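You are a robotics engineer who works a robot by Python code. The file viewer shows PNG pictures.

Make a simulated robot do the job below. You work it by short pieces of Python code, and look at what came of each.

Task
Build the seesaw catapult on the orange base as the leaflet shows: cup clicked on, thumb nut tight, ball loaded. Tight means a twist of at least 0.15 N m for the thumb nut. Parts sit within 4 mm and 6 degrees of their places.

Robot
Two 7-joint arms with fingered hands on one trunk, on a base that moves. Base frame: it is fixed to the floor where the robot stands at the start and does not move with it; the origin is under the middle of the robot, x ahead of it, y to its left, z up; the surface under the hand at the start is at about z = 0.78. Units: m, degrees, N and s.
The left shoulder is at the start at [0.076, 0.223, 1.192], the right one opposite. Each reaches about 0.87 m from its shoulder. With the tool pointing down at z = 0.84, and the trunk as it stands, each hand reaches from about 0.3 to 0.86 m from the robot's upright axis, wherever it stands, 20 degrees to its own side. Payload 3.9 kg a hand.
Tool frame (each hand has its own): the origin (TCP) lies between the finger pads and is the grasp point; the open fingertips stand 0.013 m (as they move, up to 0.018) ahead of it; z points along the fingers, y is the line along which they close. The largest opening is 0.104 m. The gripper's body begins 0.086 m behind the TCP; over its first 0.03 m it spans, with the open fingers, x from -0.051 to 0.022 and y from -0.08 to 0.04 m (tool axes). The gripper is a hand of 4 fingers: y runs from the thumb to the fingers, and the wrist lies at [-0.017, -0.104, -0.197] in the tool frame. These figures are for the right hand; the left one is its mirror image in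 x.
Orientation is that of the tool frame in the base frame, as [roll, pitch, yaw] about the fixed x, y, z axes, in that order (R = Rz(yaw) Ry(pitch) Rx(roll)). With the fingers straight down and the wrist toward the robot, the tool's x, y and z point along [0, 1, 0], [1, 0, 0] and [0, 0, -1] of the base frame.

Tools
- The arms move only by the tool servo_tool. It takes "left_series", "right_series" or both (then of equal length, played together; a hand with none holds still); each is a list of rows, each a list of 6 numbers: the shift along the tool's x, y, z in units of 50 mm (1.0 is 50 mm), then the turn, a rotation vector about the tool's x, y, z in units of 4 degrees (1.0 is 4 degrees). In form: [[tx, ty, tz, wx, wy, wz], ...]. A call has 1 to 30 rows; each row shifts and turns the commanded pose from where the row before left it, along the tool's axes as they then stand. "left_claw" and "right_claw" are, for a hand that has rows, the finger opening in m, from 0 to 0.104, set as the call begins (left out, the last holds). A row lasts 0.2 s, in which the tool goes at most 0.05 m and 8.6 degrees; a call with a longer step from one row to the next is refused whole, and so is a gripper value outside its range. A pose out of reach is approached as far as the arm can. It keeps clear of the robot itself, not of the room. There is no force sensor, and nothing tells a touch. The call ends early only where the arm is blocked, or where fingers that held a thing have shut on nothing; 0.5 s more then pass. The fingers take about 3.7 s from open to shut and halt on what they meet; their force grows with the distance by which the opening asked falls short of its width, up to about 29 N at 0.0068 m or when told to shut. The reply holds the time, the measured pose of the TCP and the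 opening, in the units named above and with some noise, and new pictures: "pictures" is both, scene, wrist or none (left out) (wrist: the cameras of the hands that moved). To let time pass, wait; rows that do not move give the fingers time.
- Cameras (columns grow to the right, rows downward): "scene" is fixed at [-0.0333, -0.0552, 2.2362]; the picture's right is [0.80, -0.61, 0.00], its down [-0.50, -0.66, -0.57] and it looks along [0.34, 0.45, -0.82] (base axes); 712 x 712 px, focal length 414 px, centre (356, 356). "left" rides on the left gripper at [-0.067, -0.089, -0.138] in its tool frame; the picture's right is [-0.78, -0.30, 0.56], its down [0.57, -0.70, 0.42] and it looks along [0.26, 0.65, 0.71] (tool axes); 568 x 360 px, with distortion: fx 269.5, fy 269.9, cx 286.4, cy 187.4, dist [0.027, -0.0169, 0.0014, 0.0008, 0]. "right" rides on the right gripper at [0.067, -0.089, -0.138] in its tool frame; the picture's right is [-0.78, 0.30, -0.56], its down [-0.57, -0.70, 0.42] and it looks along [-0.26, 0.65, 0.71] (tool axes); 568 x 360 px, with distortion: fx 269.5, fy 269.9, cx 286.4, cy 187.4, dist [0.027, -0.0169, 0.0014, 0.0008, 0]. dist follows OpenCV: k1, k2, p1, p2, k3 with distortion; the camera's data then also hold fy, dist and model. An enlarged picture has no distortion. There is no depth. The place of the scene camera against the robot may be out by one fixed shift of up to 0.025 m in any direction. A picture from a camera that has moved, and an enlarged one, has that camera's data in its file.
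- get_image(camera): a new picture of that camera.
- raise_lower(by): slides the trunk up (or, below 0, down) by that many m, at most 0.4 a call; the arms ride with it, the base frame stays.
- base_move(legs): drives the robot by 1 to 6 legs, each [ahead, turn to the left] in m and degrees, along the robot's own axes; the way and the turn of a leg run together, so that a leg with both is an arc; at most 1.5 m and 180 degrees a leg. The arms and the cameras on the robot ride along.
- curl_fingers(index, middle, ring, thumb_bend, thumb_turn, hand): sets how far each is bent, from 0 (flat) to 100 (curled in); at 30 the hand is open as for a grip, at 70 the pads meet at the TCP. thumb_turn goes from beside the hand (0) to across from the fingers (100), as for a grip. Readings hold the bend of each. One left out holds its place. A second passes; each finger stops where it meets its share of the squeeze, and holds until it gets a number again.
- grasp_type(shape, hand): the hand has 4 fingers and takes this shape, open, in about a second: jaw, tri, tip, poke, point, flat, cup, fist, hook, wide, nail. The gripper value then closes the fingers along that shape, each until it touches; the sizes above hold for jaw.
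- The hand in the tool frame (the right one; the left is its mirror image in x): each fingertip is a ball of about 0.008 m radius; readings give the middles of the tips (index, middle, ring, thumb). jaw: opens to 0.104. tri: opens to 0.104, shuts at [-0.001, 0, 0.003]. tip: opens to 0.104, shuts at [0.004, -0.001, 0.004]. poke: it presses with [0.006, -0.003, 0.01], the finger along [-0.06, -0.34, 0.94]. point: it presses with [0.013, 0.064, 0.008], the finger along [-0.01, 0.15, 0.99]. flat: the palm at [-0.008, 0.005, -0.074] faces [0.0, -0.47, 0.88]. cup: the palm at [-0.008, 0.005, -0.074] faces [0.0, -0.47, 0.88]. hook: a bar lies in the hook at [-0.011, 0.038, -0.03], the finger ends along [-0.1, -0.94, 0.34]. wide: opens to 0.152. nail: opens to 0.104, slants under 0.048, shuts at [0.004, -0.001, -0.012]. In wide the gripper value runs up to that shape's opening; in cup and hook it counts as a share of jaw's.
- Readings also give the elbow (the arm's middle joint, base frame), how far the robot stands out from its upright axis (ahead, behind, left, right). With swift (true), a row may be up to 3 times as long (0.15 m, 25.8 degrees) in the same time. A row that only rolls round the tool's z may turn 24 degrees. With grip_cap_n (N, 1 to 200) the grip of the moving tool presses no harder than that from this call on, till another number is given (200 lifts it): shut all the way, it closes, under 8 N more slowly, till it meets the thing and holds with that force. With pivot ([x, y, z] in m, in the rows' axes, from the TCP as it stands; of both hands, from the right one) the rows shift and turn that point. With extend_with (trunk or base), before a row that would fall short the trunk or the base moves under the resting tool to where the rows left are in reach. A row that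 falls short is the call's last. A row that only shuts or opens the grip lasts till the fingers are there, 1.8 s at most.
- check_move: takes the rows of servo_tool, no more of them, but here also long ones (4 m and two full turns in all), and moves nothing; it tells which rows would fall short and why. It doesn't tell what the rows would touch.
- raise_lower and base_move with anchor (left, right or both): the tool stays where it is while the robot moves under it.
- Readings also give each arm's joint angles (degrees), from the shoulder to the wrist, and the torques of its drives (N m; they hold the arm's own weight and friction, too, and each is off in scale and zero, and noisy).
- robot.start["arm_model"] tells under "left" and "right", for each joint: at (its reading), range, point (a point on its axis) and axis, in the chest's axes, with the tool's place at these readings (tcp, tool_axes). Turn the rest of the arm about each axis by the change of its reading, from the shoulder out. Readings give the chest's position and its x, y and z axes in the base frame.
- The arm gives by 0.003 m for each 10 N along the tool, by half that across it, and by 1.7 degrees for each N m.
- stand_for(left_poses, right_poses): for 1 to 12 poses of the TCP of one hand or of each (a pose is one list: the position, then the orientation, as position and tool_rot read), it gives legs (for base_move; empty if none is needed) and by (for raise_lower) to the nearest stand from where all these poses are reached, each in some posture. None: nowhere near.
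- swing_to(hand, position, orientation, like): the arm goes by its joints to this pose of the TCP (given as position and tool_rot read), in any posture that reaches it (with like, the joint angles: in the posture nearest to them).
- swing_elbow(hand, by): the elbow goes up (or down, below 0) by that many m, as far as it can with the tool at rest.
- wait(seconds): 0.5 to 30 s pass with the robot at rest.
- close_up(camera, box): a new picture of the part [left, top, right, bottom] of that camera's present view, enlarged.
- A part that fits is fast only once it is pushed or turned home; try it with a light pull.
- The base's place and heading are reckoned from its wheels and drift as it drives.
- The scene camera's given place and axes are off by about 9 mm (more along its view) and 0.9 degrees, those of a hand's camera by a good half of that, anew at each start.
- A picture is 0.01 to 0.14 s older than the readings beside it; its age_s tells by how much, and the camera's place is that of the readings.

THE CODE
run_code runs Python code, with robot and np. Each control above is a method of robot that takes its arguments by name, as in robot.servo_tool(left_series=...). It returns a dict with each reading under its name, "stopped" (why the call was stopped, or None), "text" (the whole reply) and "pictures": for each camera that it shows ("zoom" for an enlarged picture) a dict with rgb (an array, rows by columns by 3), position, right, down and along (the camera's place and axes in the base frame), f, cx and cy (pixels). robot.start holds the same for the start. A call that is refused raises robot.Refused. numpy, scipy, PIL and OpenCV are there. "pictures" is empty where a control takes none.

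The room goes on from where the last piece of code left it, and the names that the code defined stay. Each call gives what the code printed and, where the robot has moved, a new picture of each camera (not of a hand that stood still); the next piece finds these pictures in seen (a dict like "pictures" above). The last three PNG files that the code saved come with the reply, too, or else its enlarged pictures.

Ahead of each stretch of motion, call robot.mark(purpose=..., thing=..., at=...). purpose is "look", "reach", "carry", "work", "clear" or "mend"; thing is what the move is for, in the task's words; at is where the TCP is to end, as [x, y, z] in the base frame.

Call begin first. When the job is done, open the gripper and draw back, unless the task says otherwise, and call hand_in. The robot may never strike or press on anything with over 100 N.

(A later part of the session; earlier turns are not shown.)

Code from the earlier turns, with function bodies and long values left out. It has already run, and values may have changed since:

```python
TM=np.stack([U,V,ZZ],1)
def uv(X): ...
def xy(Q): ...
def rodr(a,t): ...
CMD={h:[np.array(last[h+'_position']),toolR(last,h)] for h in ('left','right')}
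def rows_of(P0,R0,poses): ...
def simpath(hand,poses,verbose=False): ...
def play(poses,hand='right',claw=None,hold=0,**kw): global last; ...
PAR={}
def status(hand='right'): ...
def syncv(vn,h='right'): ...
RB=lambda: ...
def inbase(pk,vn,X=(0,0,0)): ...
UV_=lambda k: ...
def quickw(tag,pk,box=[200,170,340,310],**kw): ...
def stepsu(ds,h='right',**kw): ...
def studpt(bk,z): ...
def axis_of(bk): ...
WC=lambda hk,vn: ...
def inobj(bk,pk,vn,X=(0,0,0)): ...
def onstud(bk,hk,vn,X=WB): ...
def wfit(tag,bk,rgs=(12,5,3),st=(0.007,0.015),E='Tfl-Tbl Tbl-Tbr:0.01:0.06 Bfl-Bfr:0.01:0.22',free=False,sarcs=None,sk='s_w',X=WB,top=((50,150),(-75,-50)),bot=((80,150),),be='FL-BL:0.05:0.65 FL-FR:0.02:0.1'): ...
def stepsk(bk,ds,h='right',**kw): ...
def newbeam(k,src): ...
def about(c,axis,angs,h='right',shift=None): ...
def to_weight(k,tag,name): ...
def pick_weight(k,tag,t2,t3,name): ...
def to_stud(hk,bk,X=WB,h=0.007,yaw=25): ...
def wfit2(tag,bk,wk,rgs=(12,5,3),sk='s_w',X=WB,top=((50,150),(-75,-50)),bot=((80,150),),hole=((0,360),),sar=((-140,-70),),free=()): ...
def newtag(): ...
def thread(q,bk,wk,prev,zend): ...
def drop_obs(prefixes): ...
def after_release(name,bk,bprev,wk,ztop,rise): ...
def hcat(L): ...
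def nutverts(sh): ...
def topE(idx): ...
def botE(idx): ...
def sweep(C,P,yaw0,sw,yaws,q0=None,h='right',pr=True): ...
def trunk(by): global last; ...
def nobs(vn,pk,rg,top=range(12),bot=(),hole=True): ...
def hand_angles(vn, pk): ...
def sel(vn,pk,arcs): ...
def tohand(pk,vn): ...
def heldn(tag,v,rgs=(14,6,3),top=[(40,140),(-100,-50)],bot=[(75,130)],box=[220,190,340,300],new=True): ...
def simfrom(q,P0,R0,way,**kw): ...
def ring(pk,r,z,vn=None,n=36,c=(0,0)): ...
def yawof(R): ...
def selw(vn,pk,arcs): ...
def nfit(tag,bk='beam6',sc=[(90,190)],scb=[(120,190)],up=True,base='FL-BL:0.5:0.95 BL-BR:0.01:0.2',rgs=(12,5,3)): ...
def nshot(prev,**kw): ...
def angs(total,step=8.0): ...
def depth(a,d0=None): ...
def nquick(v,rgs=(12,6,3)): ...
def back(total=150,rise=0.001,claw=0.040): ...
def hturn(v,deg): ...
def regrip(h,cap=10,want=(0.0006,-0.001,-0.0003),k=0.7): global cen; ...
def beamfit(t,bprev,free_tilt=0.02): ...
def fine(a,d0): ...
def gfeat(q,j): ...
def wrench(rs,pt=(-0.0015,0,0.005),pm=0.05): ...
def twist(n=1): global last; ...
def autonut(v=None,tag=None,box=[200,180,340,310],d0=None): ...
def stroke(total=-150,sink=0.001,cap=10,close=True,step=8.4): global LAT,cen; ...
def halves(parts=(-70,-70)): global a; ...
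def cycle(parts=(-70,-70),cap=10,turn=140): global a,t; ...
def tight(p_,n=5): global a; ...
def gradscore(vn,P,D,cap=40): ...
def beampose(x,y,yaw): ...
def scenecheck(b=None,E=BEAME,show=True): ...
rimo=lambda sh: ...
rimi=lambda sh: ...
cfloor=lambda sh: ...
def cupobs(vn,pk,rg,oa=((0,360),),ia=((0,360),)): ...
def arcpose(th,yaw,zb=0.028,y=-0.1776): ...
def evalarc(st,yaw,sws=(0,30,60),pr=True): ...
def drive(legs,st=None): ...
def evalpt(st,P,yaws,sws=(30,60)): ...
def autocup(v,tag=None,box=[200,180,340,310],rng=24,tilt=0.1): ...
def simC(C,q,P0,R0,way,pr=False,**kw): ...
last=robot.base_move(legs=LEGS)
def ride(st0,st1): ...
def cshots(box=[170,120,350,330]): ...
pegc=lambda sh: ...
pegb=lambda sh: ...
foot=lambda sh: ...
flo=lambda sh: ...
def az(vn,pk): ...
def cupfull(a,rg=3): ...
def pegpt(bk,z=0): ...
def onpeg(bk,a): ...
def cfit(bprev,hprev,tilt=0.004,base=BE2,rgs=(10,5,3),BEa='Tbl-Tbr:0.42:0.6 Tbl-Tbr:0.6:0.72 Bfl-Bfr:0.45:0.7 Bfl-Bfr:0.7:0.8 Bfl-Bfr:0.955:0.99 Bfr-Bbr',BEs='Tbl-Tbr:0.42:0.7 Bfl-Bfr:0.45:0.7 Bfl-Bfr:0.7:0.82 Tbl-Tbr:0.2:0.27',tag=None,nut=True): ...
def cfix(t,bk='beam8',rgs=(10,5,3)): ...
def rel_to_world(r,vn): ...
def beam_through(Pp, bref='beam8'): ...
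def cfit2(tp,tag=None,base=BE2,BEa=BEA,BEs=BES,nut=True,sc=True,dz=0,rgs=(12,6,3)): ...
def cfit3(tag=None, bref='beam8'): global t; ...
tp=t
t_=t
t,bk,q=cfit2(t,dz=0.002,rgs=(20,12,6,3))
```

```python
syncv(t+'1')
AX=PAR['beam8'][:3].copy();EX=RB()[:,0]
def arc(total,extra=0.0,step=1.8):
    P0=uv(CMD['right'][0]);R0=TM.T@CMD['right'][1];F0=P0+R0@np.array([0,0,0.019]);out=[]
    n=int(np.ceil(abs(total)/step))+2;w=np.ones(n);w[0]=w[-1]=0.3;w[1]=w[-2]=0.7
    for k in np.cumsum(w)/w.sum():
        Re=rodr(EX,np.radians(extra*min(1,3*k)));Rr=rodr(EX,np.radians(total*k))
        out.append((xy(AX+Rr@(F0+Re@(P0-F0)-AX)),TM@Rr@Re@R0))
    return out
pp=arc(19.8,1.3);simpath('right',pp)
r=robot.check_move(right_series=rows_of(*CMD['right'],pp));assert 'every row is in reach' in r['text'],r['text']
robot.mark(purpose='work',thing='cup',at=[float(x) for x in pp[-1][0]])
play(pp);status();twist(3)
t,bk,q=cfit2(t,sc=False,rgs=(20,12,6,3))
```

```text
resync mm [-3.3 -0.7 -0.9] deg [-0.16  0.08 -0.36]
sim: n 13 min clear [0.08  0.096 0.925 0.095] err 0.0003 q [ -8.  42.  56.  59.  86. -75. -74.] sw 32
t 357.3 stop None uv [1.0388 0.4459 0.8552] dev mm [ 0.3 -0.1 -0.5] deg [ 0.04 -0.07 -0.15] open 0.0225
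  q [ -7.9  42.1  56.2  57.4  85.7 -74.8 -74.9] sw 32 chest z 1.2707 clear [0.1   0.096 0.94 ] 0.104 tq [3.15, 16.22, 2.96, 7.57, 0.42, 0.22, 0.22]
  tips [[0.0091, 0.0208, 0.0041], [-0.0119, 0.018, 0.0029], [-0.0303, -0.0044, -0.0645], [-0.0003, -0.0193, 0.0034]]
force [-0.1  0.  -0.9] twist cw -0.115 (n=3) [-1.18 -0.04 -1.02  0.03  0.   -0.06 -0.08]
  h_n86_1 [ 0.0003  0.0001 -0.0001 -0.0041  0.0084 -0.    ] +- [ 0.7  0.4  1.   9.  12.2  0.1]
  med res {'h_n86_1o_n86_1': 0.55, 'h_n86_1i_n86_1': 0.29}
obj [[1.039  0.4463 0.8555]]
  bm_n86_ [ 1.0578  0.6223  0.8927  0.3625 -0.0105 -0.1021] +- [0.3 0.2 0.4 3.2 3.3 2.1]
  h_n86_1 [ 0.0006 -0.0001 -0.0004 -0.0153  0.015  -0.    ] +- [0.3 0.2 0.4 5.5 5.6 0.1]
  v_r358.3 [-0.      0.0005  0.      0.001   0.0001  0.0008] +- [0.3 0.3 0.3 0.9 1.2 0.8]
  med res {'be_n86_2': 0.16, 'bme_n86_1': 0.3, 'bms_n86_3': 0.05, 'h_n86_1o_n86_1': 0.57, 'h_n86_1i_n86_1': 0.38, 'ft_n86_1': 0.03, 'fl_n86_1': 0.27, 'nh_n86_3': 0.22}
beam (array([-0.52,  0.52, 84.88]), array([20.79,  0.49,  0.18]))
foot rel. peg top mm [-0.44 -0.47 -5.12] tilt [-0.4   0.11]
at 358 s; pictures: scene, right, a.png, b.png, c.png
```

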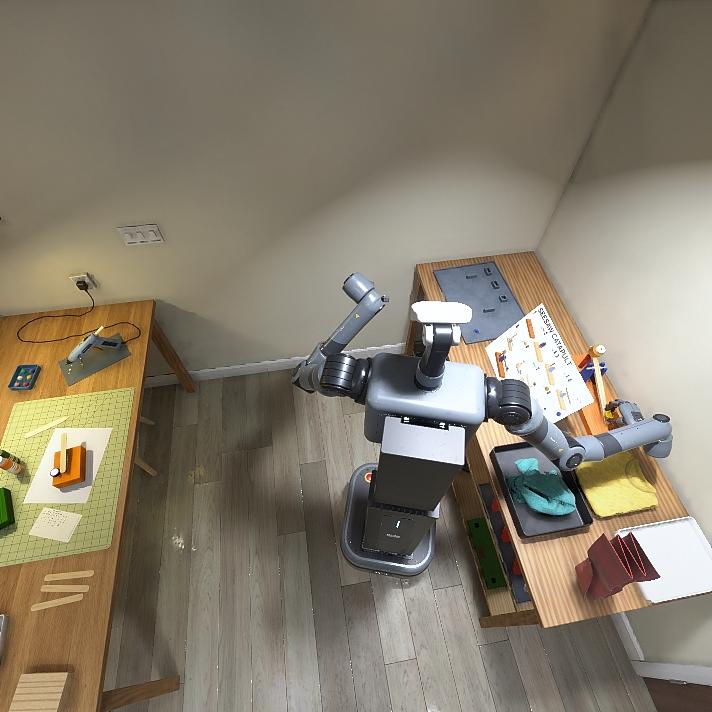

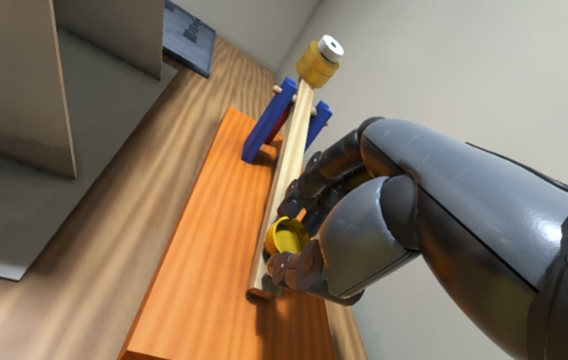

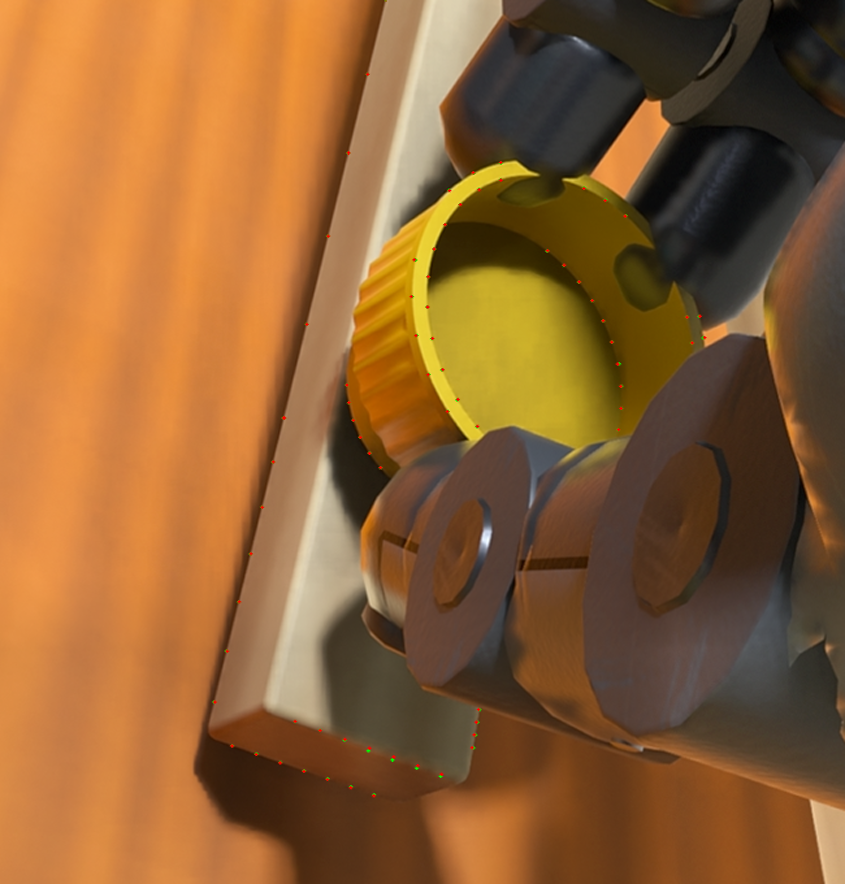

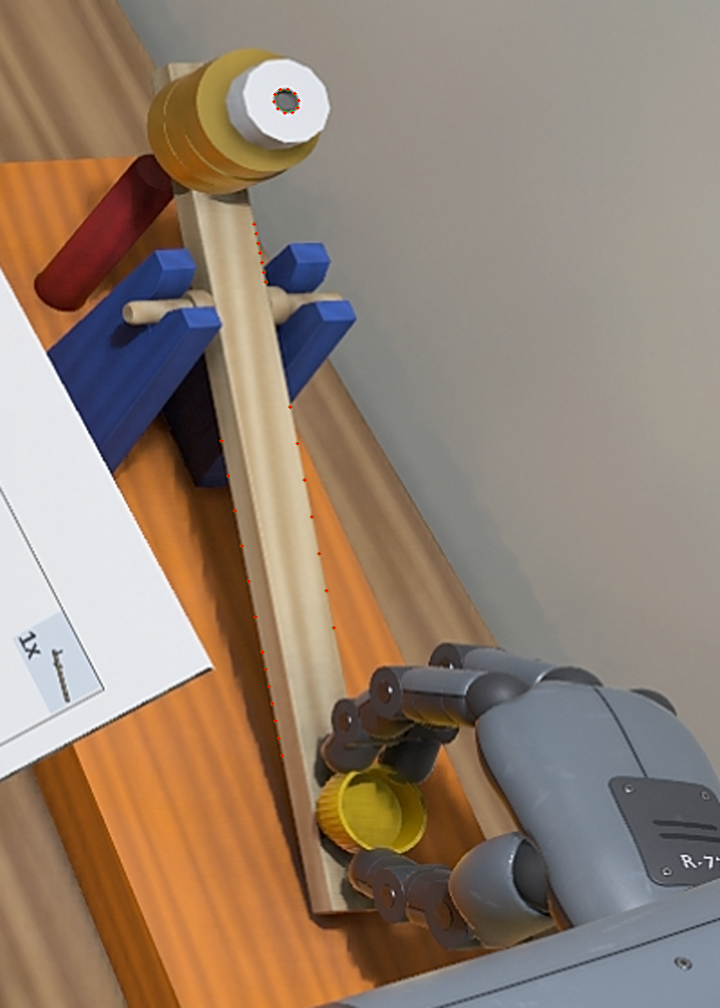

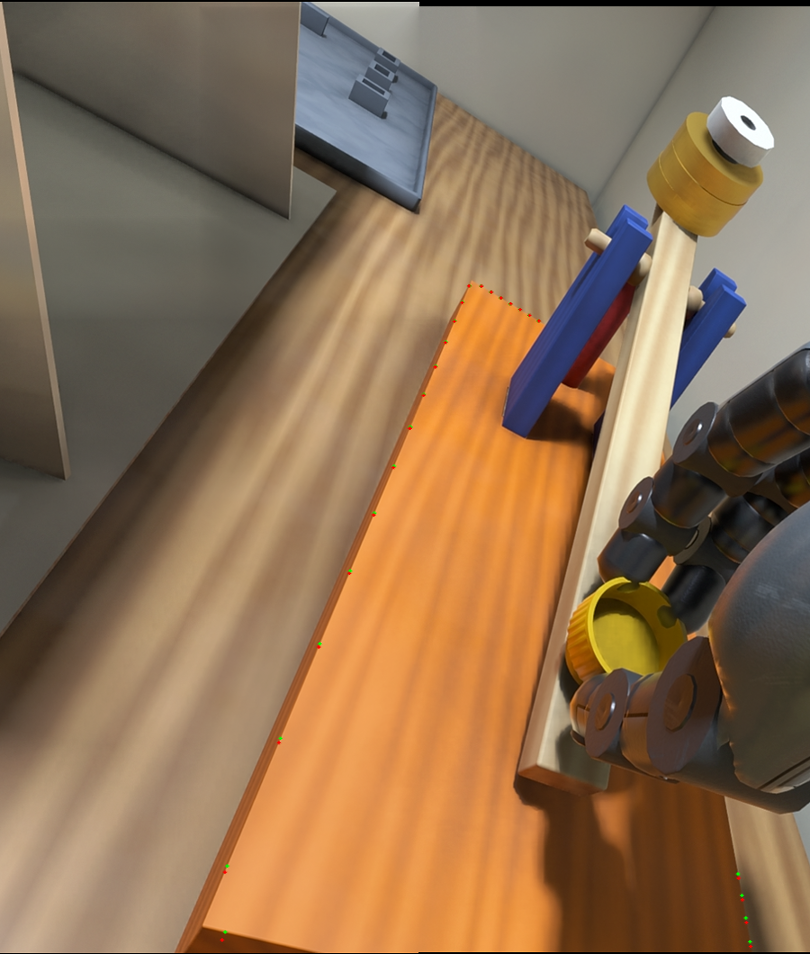

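```python
def along(ds,base=None):
    P,R=base or CMD['right'];return [(P+R@np.array([0,0,d/1000]),R) for d in ds]
def force(n=1):
    global last
    rs=[last]
    for i in range(n-1): last=robot.wait(seconds=0.5);rs.append(last)
    w=wrench(rs)[0];f=(TM.T@CMD['right'][1]).T@w[:3];print('force in tool axes',np.round(f,1));return f
pp=arc(1.3,step=0.7);pp+=along([1.5,3],pp[-1])
play(pp,grip_cap_n=20);status();force(2)
t,bk,q=cfit2(t,sc=False,rgs=(20,12,6,3))
```

```text
t 359.9 stop None uv [1.0379 0.4474 0.8507] dev mm [-0.8 -0.6  1.8] deg [-0.24  0.15 -0.1 ] open 0.024
  q [ -7.1  42.1  56.8  55.   86.7 -75.  -77.2] sw 31 chest z 1.2707 clear [0.101 0.098 0.94 ] 0.105 tq [1.68, 14.7, 2.23, 6.76, 0.09, -0.04, 0.22]
  tips [[0.0089, 0.0201, 0.0023], [-0.0119, 0.018, 0.0029], [-0.0303, -0.0044, -0.0645], [-0.0003, -0.0193, 0.0034]]
force in tool axes [ 0.5 -1.8  1.7]
  h_n87_1 [ 0.0018 -0.0004 -0.0009 -0.0314  0.0047 -0.    ] +- [ 0.8  0.5  1.1 10.  12.5  0.1]
  med res {'h_n87_1o_n87_1': 0.55, 'h_n87_1i_n87_1': 0.33}
obj [[1.0386 0.4494 0.8504]]
  bm_n87_ [ 1.0578  0.6222  0.8927  0.3873 -0.0128 -0.1095] +- [0.3 0.2 0.4 3.2 3.4 2.1]
  h_n87_1 [ 0.0009  0.0001  0.0002 -0.0271  0.0182 -0.    ] +- [0.3 0.2 0.4 5.5 5.6 0.1]
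  v_r360.4 [-0.0002  0.0004 -0.001   0.0001  0.0006  0.0002] +- [0.3 0.3 0.3 0.9 1.2 0.8]
  med res {'be_n87_2': 0.17, 'bme_n87_1': 0.29, 'bms_n87_3': 0.04, 'h_n87_1o_n87_1': 0.48, 'h_n87_1i_n87_1': 0.42, 'ft_n87_1': 0.1, 'fl_n87_1': 0.26, 'nh_n87_3': 0.27}
beam (array([-0.49,  0.48, 84.84]), array([22.21,  0.43, -0.25]))
foot rel. peg top mm [-0.55 -0.54 -6.25] tilt [-0.63  0.24]
at 360 s; pictures: scene, right, a.png, b.png, c.png
```

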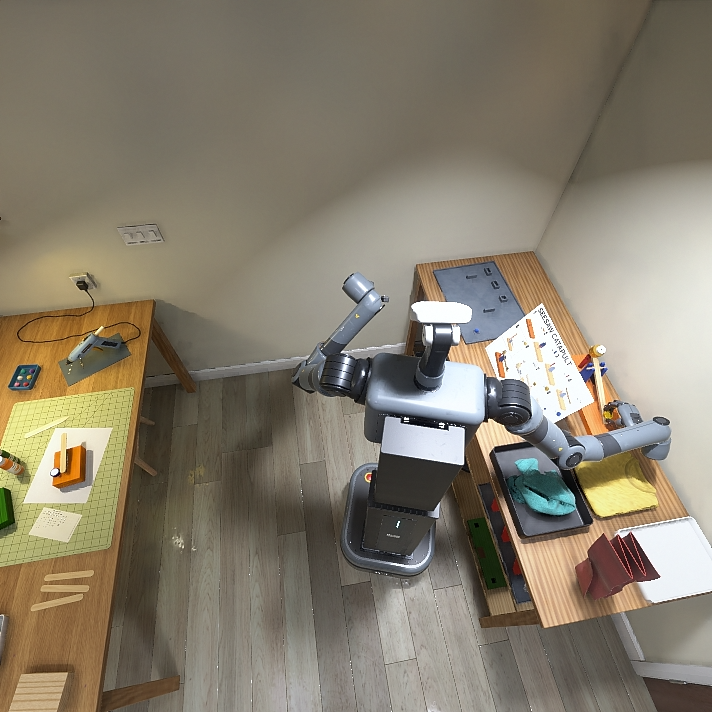

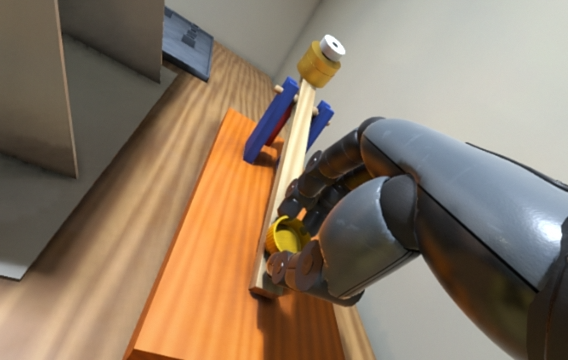

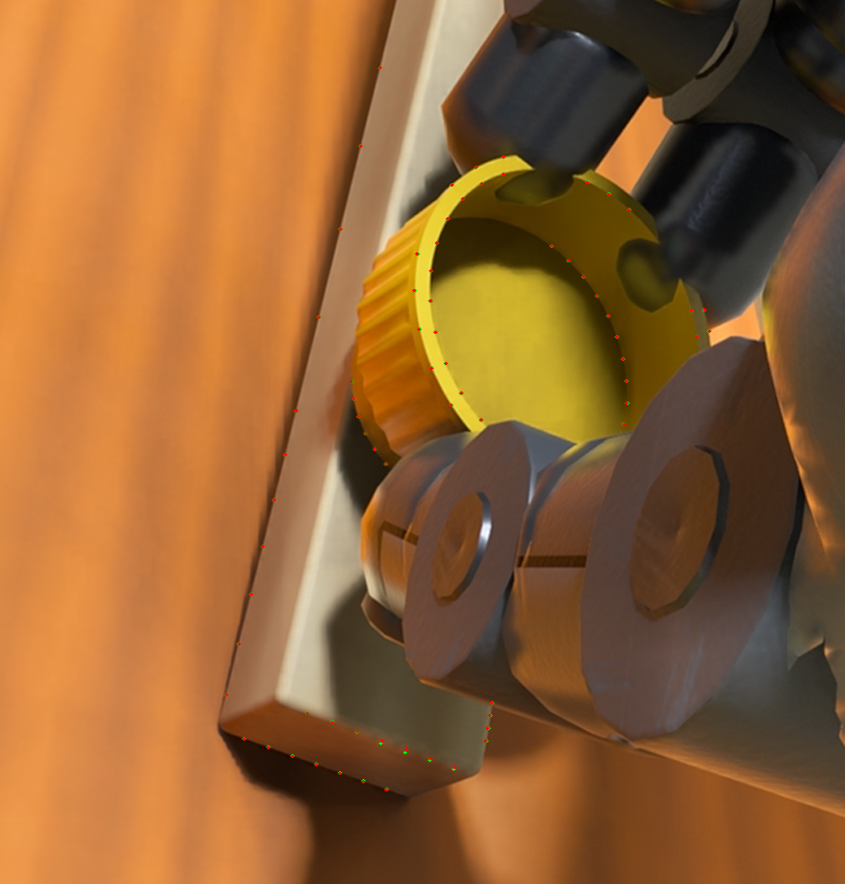

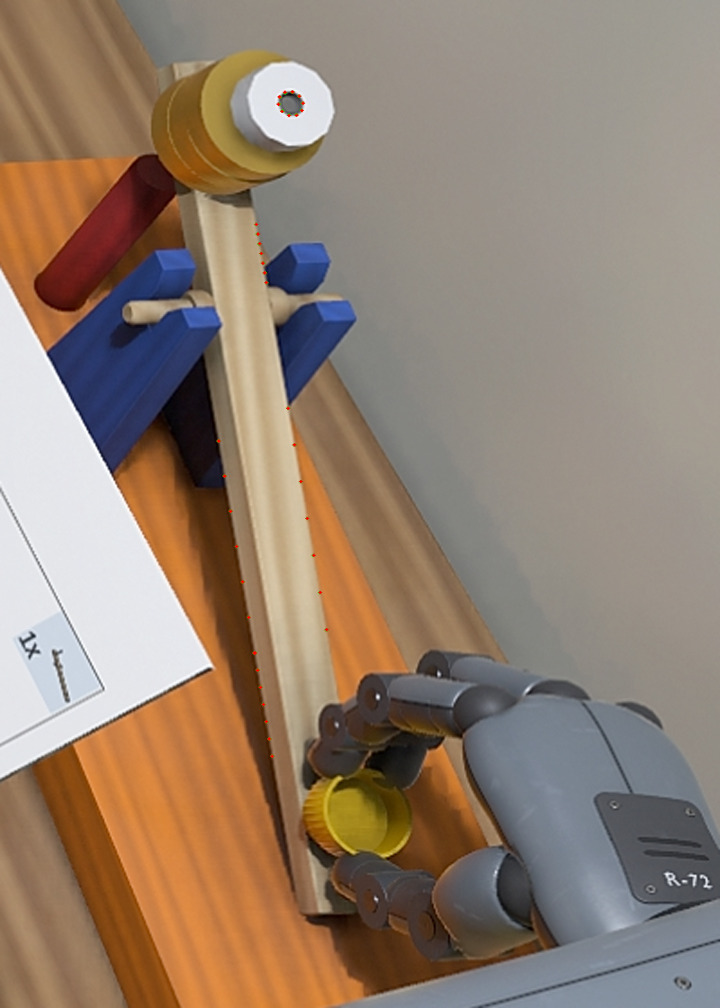

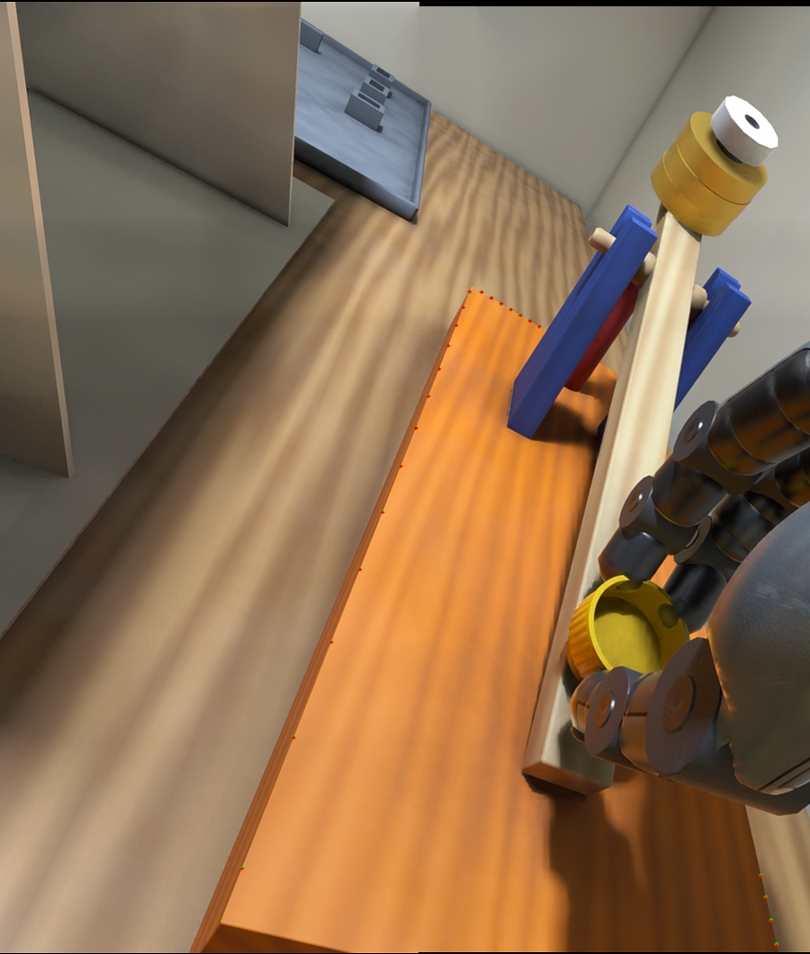

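```python
play(along([1.5,3]));status();force(3)
t,bk,q=cfit2(t,sc=False,dz=0.001,rgs=(20,12,6,3))
```

```text
t 361.0 stop None uv [1.0386 0.449  0.8486] dev mm [-0.2 -0.2  2.5] deg [-0.33  0.12 -0.04] open 0.024
  q [ -6.6  42.5  56.7  53.9  86.7 -75.  -77.7] sw 31 chest z 1.2713 clear [0.1   0.098 0.939] 0.104 tq [3.13, 14.62, 1.4, 5.73, -0.06, 0.39, 0.04]
  tips [[0.0089, 0.0201, 0.0023], [-0.0119, 0.018, 0.0029], [-0.0303, -0.0044, -0.0645], [0.0006, -0.0188, 0.0035]]
force in tool axes [-1.6 -1.   5.6]
  h_n88_1 [ 0.002  -0.0004 -0.0008 -0.0325  0.0056 -0.    ] +- [ 0.8  0.5  1.1  9.9 12.7  0.1]
  med res {'h_n88_1o_n88_1': 0.47, 'h_n88_1i_n88_1': 0.28}
obj [[1.0397 0.4512 0.8487]]
  bm_n88_ [ 1.058   0.6226  0.8927  0.3872 -0.0127 -0.1089] +- [0.3 0.2 0.4 3.2 3.4 2.1]
  h_n88_1 [ 0.0009  0.0003  0.0008 -0.025   0.0198 -0.    ] +- [0.3 0.2 0.4 5.4 5.6 0.1]
  v_r362.0 [-0.0004 -0.0005  0.0001 -0.0008 -0.0001  0.0017] +- [0.3 0.3 0.3 0.9 1.2 0.8]
  med res {'be_n88_2': 0.16, 'bme_n88_1': 0.27, 'bms_n88_3': 0.08, 'h_n88_1o_n88_1': 0.47, 'h_n88_1i_n88_1': 0.39, 'ft_n88_1': 0.09, 'fl_n88_1': 0.12, 'nh_n88_3': 0.25}
beam (array([-0.36,  0.84, 84.84]), array([22.2 ,  0.44, -0.22]))
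foot rel. peg top mm [-0.38 -0.45 -6.59] tilt [-0.61  0.22]
at 362 s; pictures: scene, a.png, b.png, c.png
```

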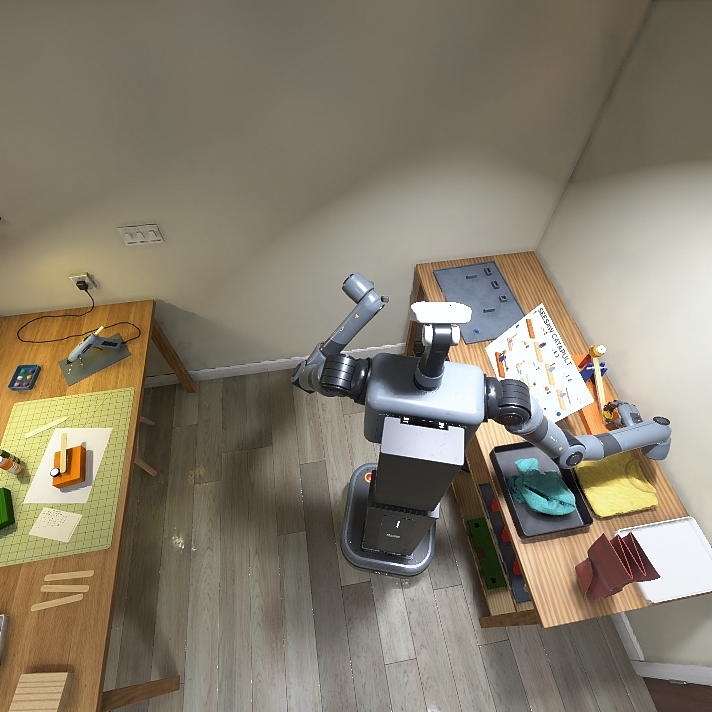

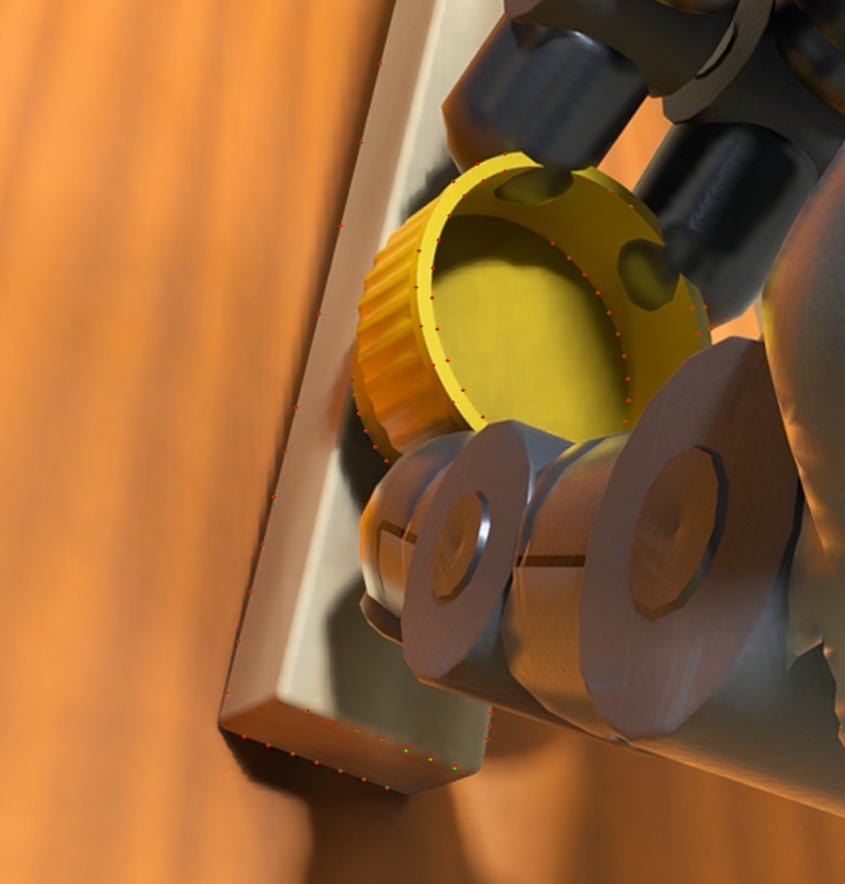

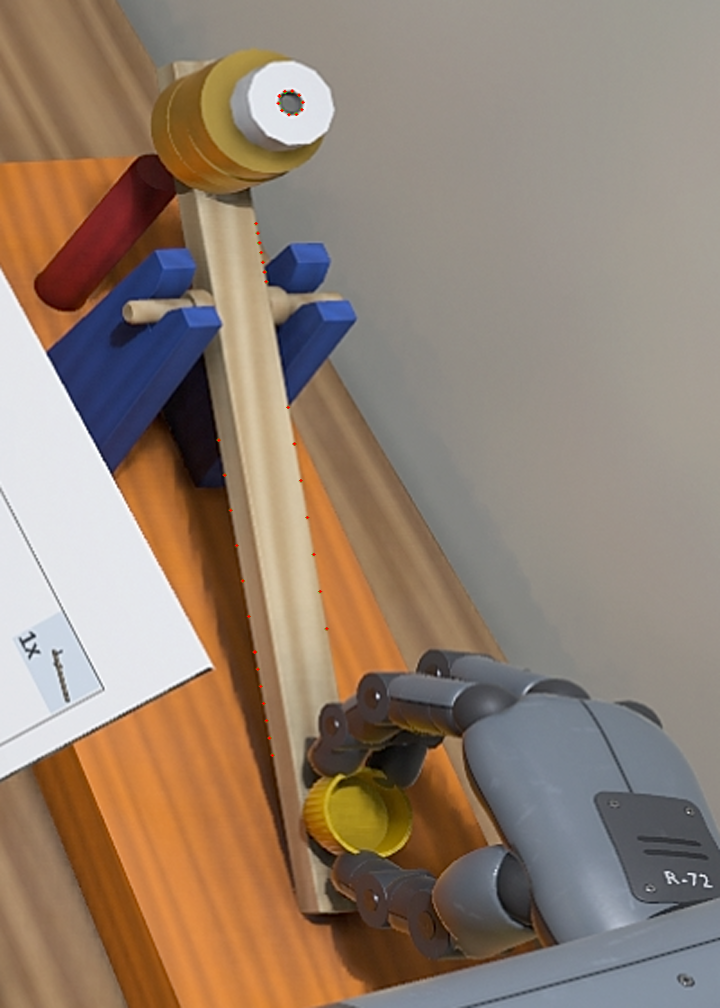

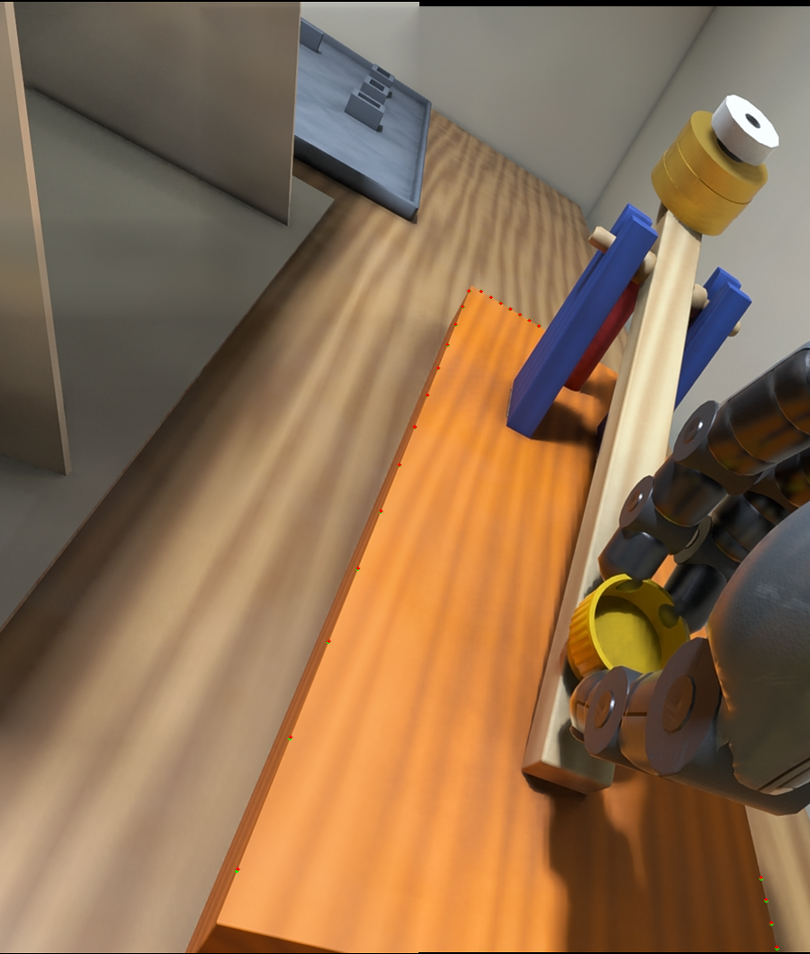

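```python
play(along([1.5,3]));status();force(2)
t,bk,q=cfit2(t,sc=False,dz=0.0005,rgs=(20,12,6,3))
play(along([-3,-6,-8.5]));status();force(2)
t,bk,q=cfit2(t,sc=False,dz=-0.001,rgs=(20,12,6,3))
```

```text
t 362.8 stop None uv [1.0397 0.4486 0.8487] dev mm [ 0.9 -1.7  5.4] deg [-0.25  0.02 -0.19] open 0.0244
  q [ -6.2  42.9  56.5  53.   86.7 -74.9 -78.1] sw 30 chest z 1.2716 clear [0.099 0.096 0.939] 0.103 tq [3.03, 12.97, 1.05, 5.66, -0.27, 0.72, -0.03]
  tips [[0.0089, 0.0201, 0.0023], [-0.0119, 0.018, 0.0029], [-0.0303, -0.0044, -0.0645], [0.0006, -0.0188, 0.0035]]
force in tool axes [-3.1 -0.6  9.4]
  h_n89_1 [ 0.0018 -0.0003 -0.0002 -0.0256  0.0081 -0.    ] +- [ 0.7  0.4  1.   9.1 11.8  0.1]
  med res {'h_n89_1o_n89_1': 0.54, 'h_n89_1i_n89_1': 0.27}
obj [[1.0405 0.4504 0.8494]]
  bm_n89_ [ 1.0583  0.6229  0.8927  0.3876 -0.0109 -0.1075] +- [0.3 0.3 0.4 3.2 3.4 2.1]
  h_n89_1 [ 0.0009  0.0002  0.001  -0.0195  0.0198 -0.    ] +- [0.3 0.2 0.4 5.4 5.6 0.1]
  v_r363.3 [-0.0009  0.     -0.0003  0.0005  0.0008  0.0012] +- [0.3 0.3 0.3 0.9 1.2 0.8]
  med res {'be_n89_2': 0.16, 'bme_n89_1': 0.19, 'bms_n89_3': 0.07, 'h_n89_1o_n89_1': 0.48, 'h_n89_1i_n89_1': 0.37, 'ft_n89_1': 0.11, 'fl_n89_1': 0.32, 'nh_n89_3': 0.29}
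beam (array([-0.02,  1.16, 84.82]), array([22.22,  0.54, -0.14]))
foot rel. peg top mm [-0.45 -0.47 -6.43] tilt [-0.5   0.22]
t 364.4 stop None uv [1.0389 0.4479 0.8528] dev mm [0.3 0.8 1.6] deg [-0.17  0.16 -0.03] open 0.0233
  q [ -7.1  42.2  56.9  55.1  86.6 -75.1 -76.8] sw 31 chest z 1.2723 clear [0.1   0.098 0.939] 0.104 tq [2.78, 16.51, 2.89, 7.82, 0.62, -0.02, 0.22]
  tips [[0.0089, 0.0201, 0.0023], [-0.0106, 0.0185, 0.003], [-0.0303, -0.0044, -0.0645], [-0.0004, -0.0189, 0.003]]
force in tool axes [ 0.7 -0.5 -0.4]
  h_n90_1 [ 0.0007 -0.0002  0.0002 -0.0156  0.0225 -0.    ] +- [ 0.8  0.5  1.1  9.6 11.8  0.1]
  med res {'h_n90_1o_n90_1': 0.54, 'h_n90_1i_n90_1': 0.3}
obj [[1.0394 0.4481 0.8535]]
  bm_n90_ [ 1.058   0.6226  0.8927  0.3779 -0.0111 -0.1021] +- [0.3 0.2 0.4 3.2 3.4 2.1]
  h_n90_1 [ 0.001  -0.0004 -0.0002 -0.0262  0.0265 -0.    ] +- [0.3 0.2 0.4 5.5 5.6 0.1]
  v_r364.9 [-0.0003  0.0001 -0.0014 -0.0009  0.0009  0.0005] +- [0.3 0.3 0.3 0.9 1.2 0.8]
  med res {'be_n90_2': 0.1, 'bme_n90_1': 0.33, 'bms_n90_3': 0.05, 'h_n90_1o_n90_1': 0.48, 'h_n90_1i_n90_1': 0.41, 'ft_n90_1': 0.11, 'fl_n90_1': 0.19, 'nh_n90_3': 0.28}
beam (array([-0.28,  0.84, 84.8 ]), array([21.67,  0.5 ,  0.17]))
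foot rel. peg top mm [-0.49 -0.52 -6.32] tilt [-0.68  0.24]
at 365 s; pictures: scene, a.png, b.png, c.png
```

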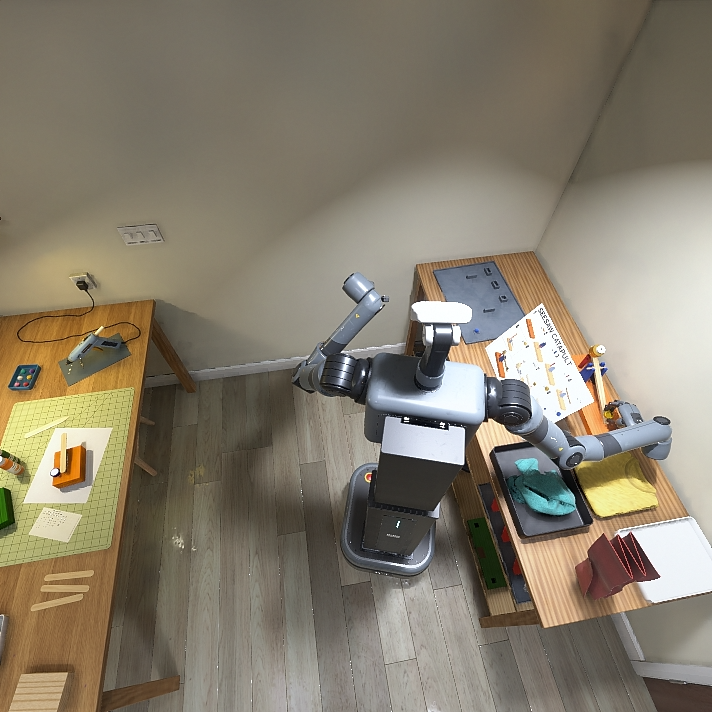

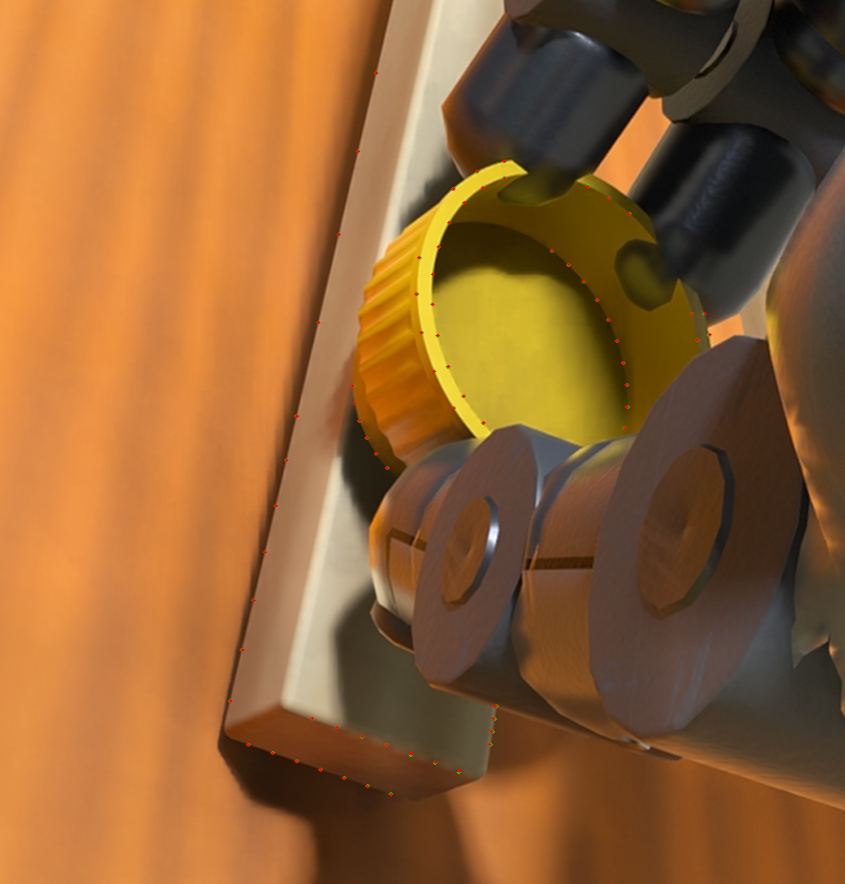

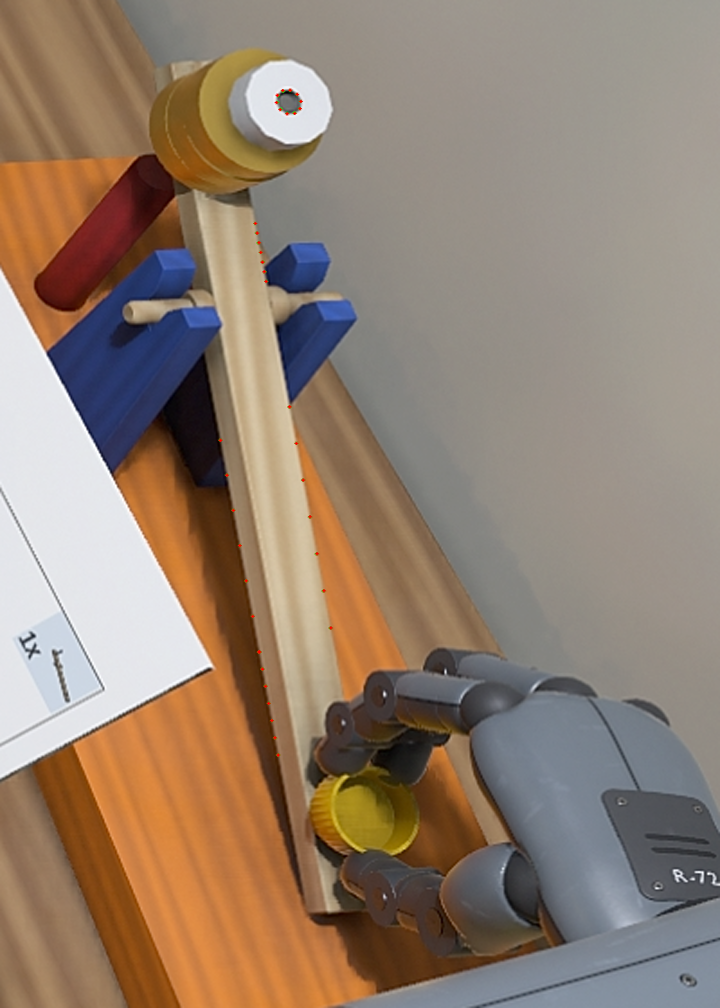

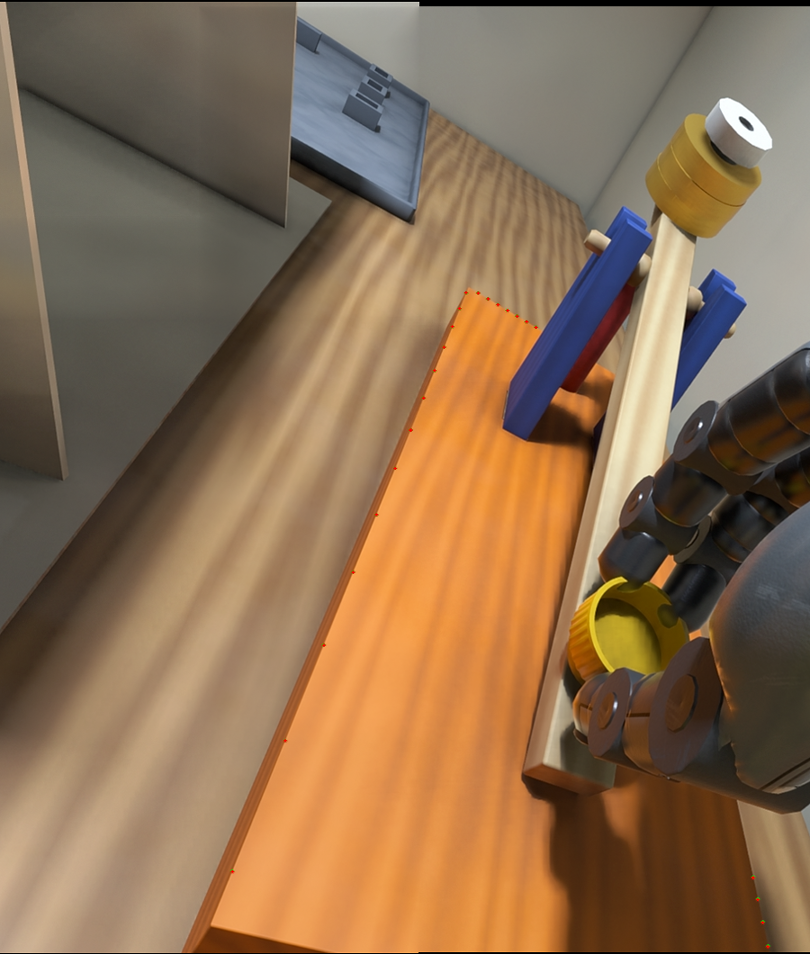

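```python
syncv(t+'1');AX=PAR[bk][:3].copy()
pp=arc(-21.7);n=len(pp);d=RB()@np.array([-0.0002,-0.001,0]);pp=[(P+xy(d)*(i+1)/n,R) for i,(P,R) in enumerate(pp)];simpath('right',pp)
r=robot.check_move(right_series=rows_of(*CMD['right'],pp));assert 'every row is in reach' in r['text'],r['text']
robot.mark(purpose='work',thing='cup',at=[float(x) for x in pp[-1][0]])
play(pp,grip_cap_n=12);status()
t,bk,q=cfit2(t,rgs=(20,12,6,3));tl=inbase(bk,None)[1][0]
up=4.5+3.1*tl;print('pull',up);stepsu([(0,0,up*k) for k in (0.3,0.7,1)]);status()
t,bk,q=cfit2(t,rgs=(20,12,6,3))
```

```text
resync mm [-0.   0.6  0.2] deg [0.16 0.13 0.1 ]
sim: n 15 min clear [0.081 0.096 0.925 0.097] err 0.0003 q [-14.  47.  47.  76.  72. -78. -50.] sw 41
t 368.3 stop None uv [1.0374 0.4428 0.9191] dev mm [-0.7 -1.1 -0.3] deg [ 0.06 -0.04 -0.12] open 0.0232
  q [-13.9  47.1  47.6  76.3  72.1 -78.2 -50.1] sw 41 chest z 1.2723 clear [0.081 0.098 0.925] 0.098 tq [2.62, 15.48, 5.66, 6.11, -0.45, 0.18, 0.07]
  tips [[0.0088, 0.0202, 0.004], [-0.0113, 0.0193, 0.0039], [-0.0303, -0.0044, -0.0645], [-0.0004, -0.0189, 0.003]]
  h_n91_1 [ 0.0002  0.0003  0.0003 -0.0144  0.0177 -0.    ] +- [ 0.9  0.5  1.3 11.  12.6  0.1]
  med res {'h_n91_1o_n91_1': 0.68, 'h_n91_1i_n91_1': 0.35}
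obj [[1.0371 0.4431 0.9195]]
  bm_n91_ [ 1.0573  0.6211  0.8931  0.009   0.0068 -0.1114] +- [0.2 0.2 0.3 2.4 3.5 1.6]
  h_n91_1 [ 0.0009 -0.     -0.0006 -0.0262  0.0193 -0.    ] +- [0.2 0.2 0.4 4.8 5.  0.1]
  v_r368.3 [-0.0006  0.0004 -0.0001  0.0006  0.0008  0.0003] +- [0.3 0.2 0.3 0.9 1.1 0.8]
  med res {'bms_n91_3': 0.1, 'h_n91_1o_n91_1': 0.58, 'h_n91_1i_n91_1': 0.39, 'ft_n91_1': 0.18, 'fl_n91_1': 0.09, 'nh_n91_3': 0.32, 'cs_n91_3': 0.09, 'cso_n91_3': 0.1}
beam (array([-0.86, -0.67, 85.25]), array([ 0.52,  0.4 , -0.29]))
foot rel. peg top mm [-0.66 -0.6  -5.89] tilt [-0.61  0.41]
pull 6.112
t 369.4 stop None uv [1.0377 0.4425 0.9248] dev mm [-0.4 -1.4 -0.7] deg [ 0.04 -0.02 -0.02] open 0.0227
  q [-14.   47.4  47.9  76.7  72.2 -78.6 -49.6] sw 41 chest z 1.2723 clear [0.083 0.097 0.925] 0.101 tq [3.42, 16.44, 5.46, 6.31, -0.12, 0.35, 0.14]
  tips [[0.0088, 0.0202, 0.004], [-0.0113, 0.0193, 0.0039], [-0.0303, -0.0044, -0.0645], [-0.0004, -0.0189, 0.003]]
  h_n92_1 [ 0.0014 -0.0004 -0.0015 -0.0157  0.0305 -0.    ] +- [ 0.8  0.5  1.2  9.8 12.2  0.1]
  med res {'h_n92_1o_n92_1': 0.58, 'h_n92_1i_n92_1': 0.34}
obj [[1.0384 0.4438 0.9232]]
  bm_n92_ [ 1.0587  0.6206  0.894  -0.0089  0.0146 -0.1122] +- [0.3 0.2 0.3 2.5 3.7 1.5]
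  h_n92_1 [ 0.0011 -0.0002 -0.0011 -0.0189  0.0418 -0.    ] +- [0.3 0.2 0.4 4.8 5.  0.1]
  v_r369.4 [-0.0001  0.0004  0.0001  0.0008  0.0011 -0.001 ] +- [0.3 0.2 0.2 0.8 1.1 0.8]
  med res {'bms_n92_3': 0.15, 'h_n92_1o_n92_1': 0.49, 'h_n92_1i_n92_1': 0.37, 'ft_n92_1': 0.37, 'fl_n92_1': 0.2, 'nh_n92_3': 0.57, 'cs_n92_3': 0.14, 'cso_n92_3': 0.17}
beam (array([ 0.56, -1.04, 86.14]), array([-0.53,  0.79, -0.34]))
foot rel. peg top mm [-1.03 -0.88 -4.79] tilt [-0.33  0.55]
at 373 s; pictures: scene, right, a.png, b.png, c.png
```

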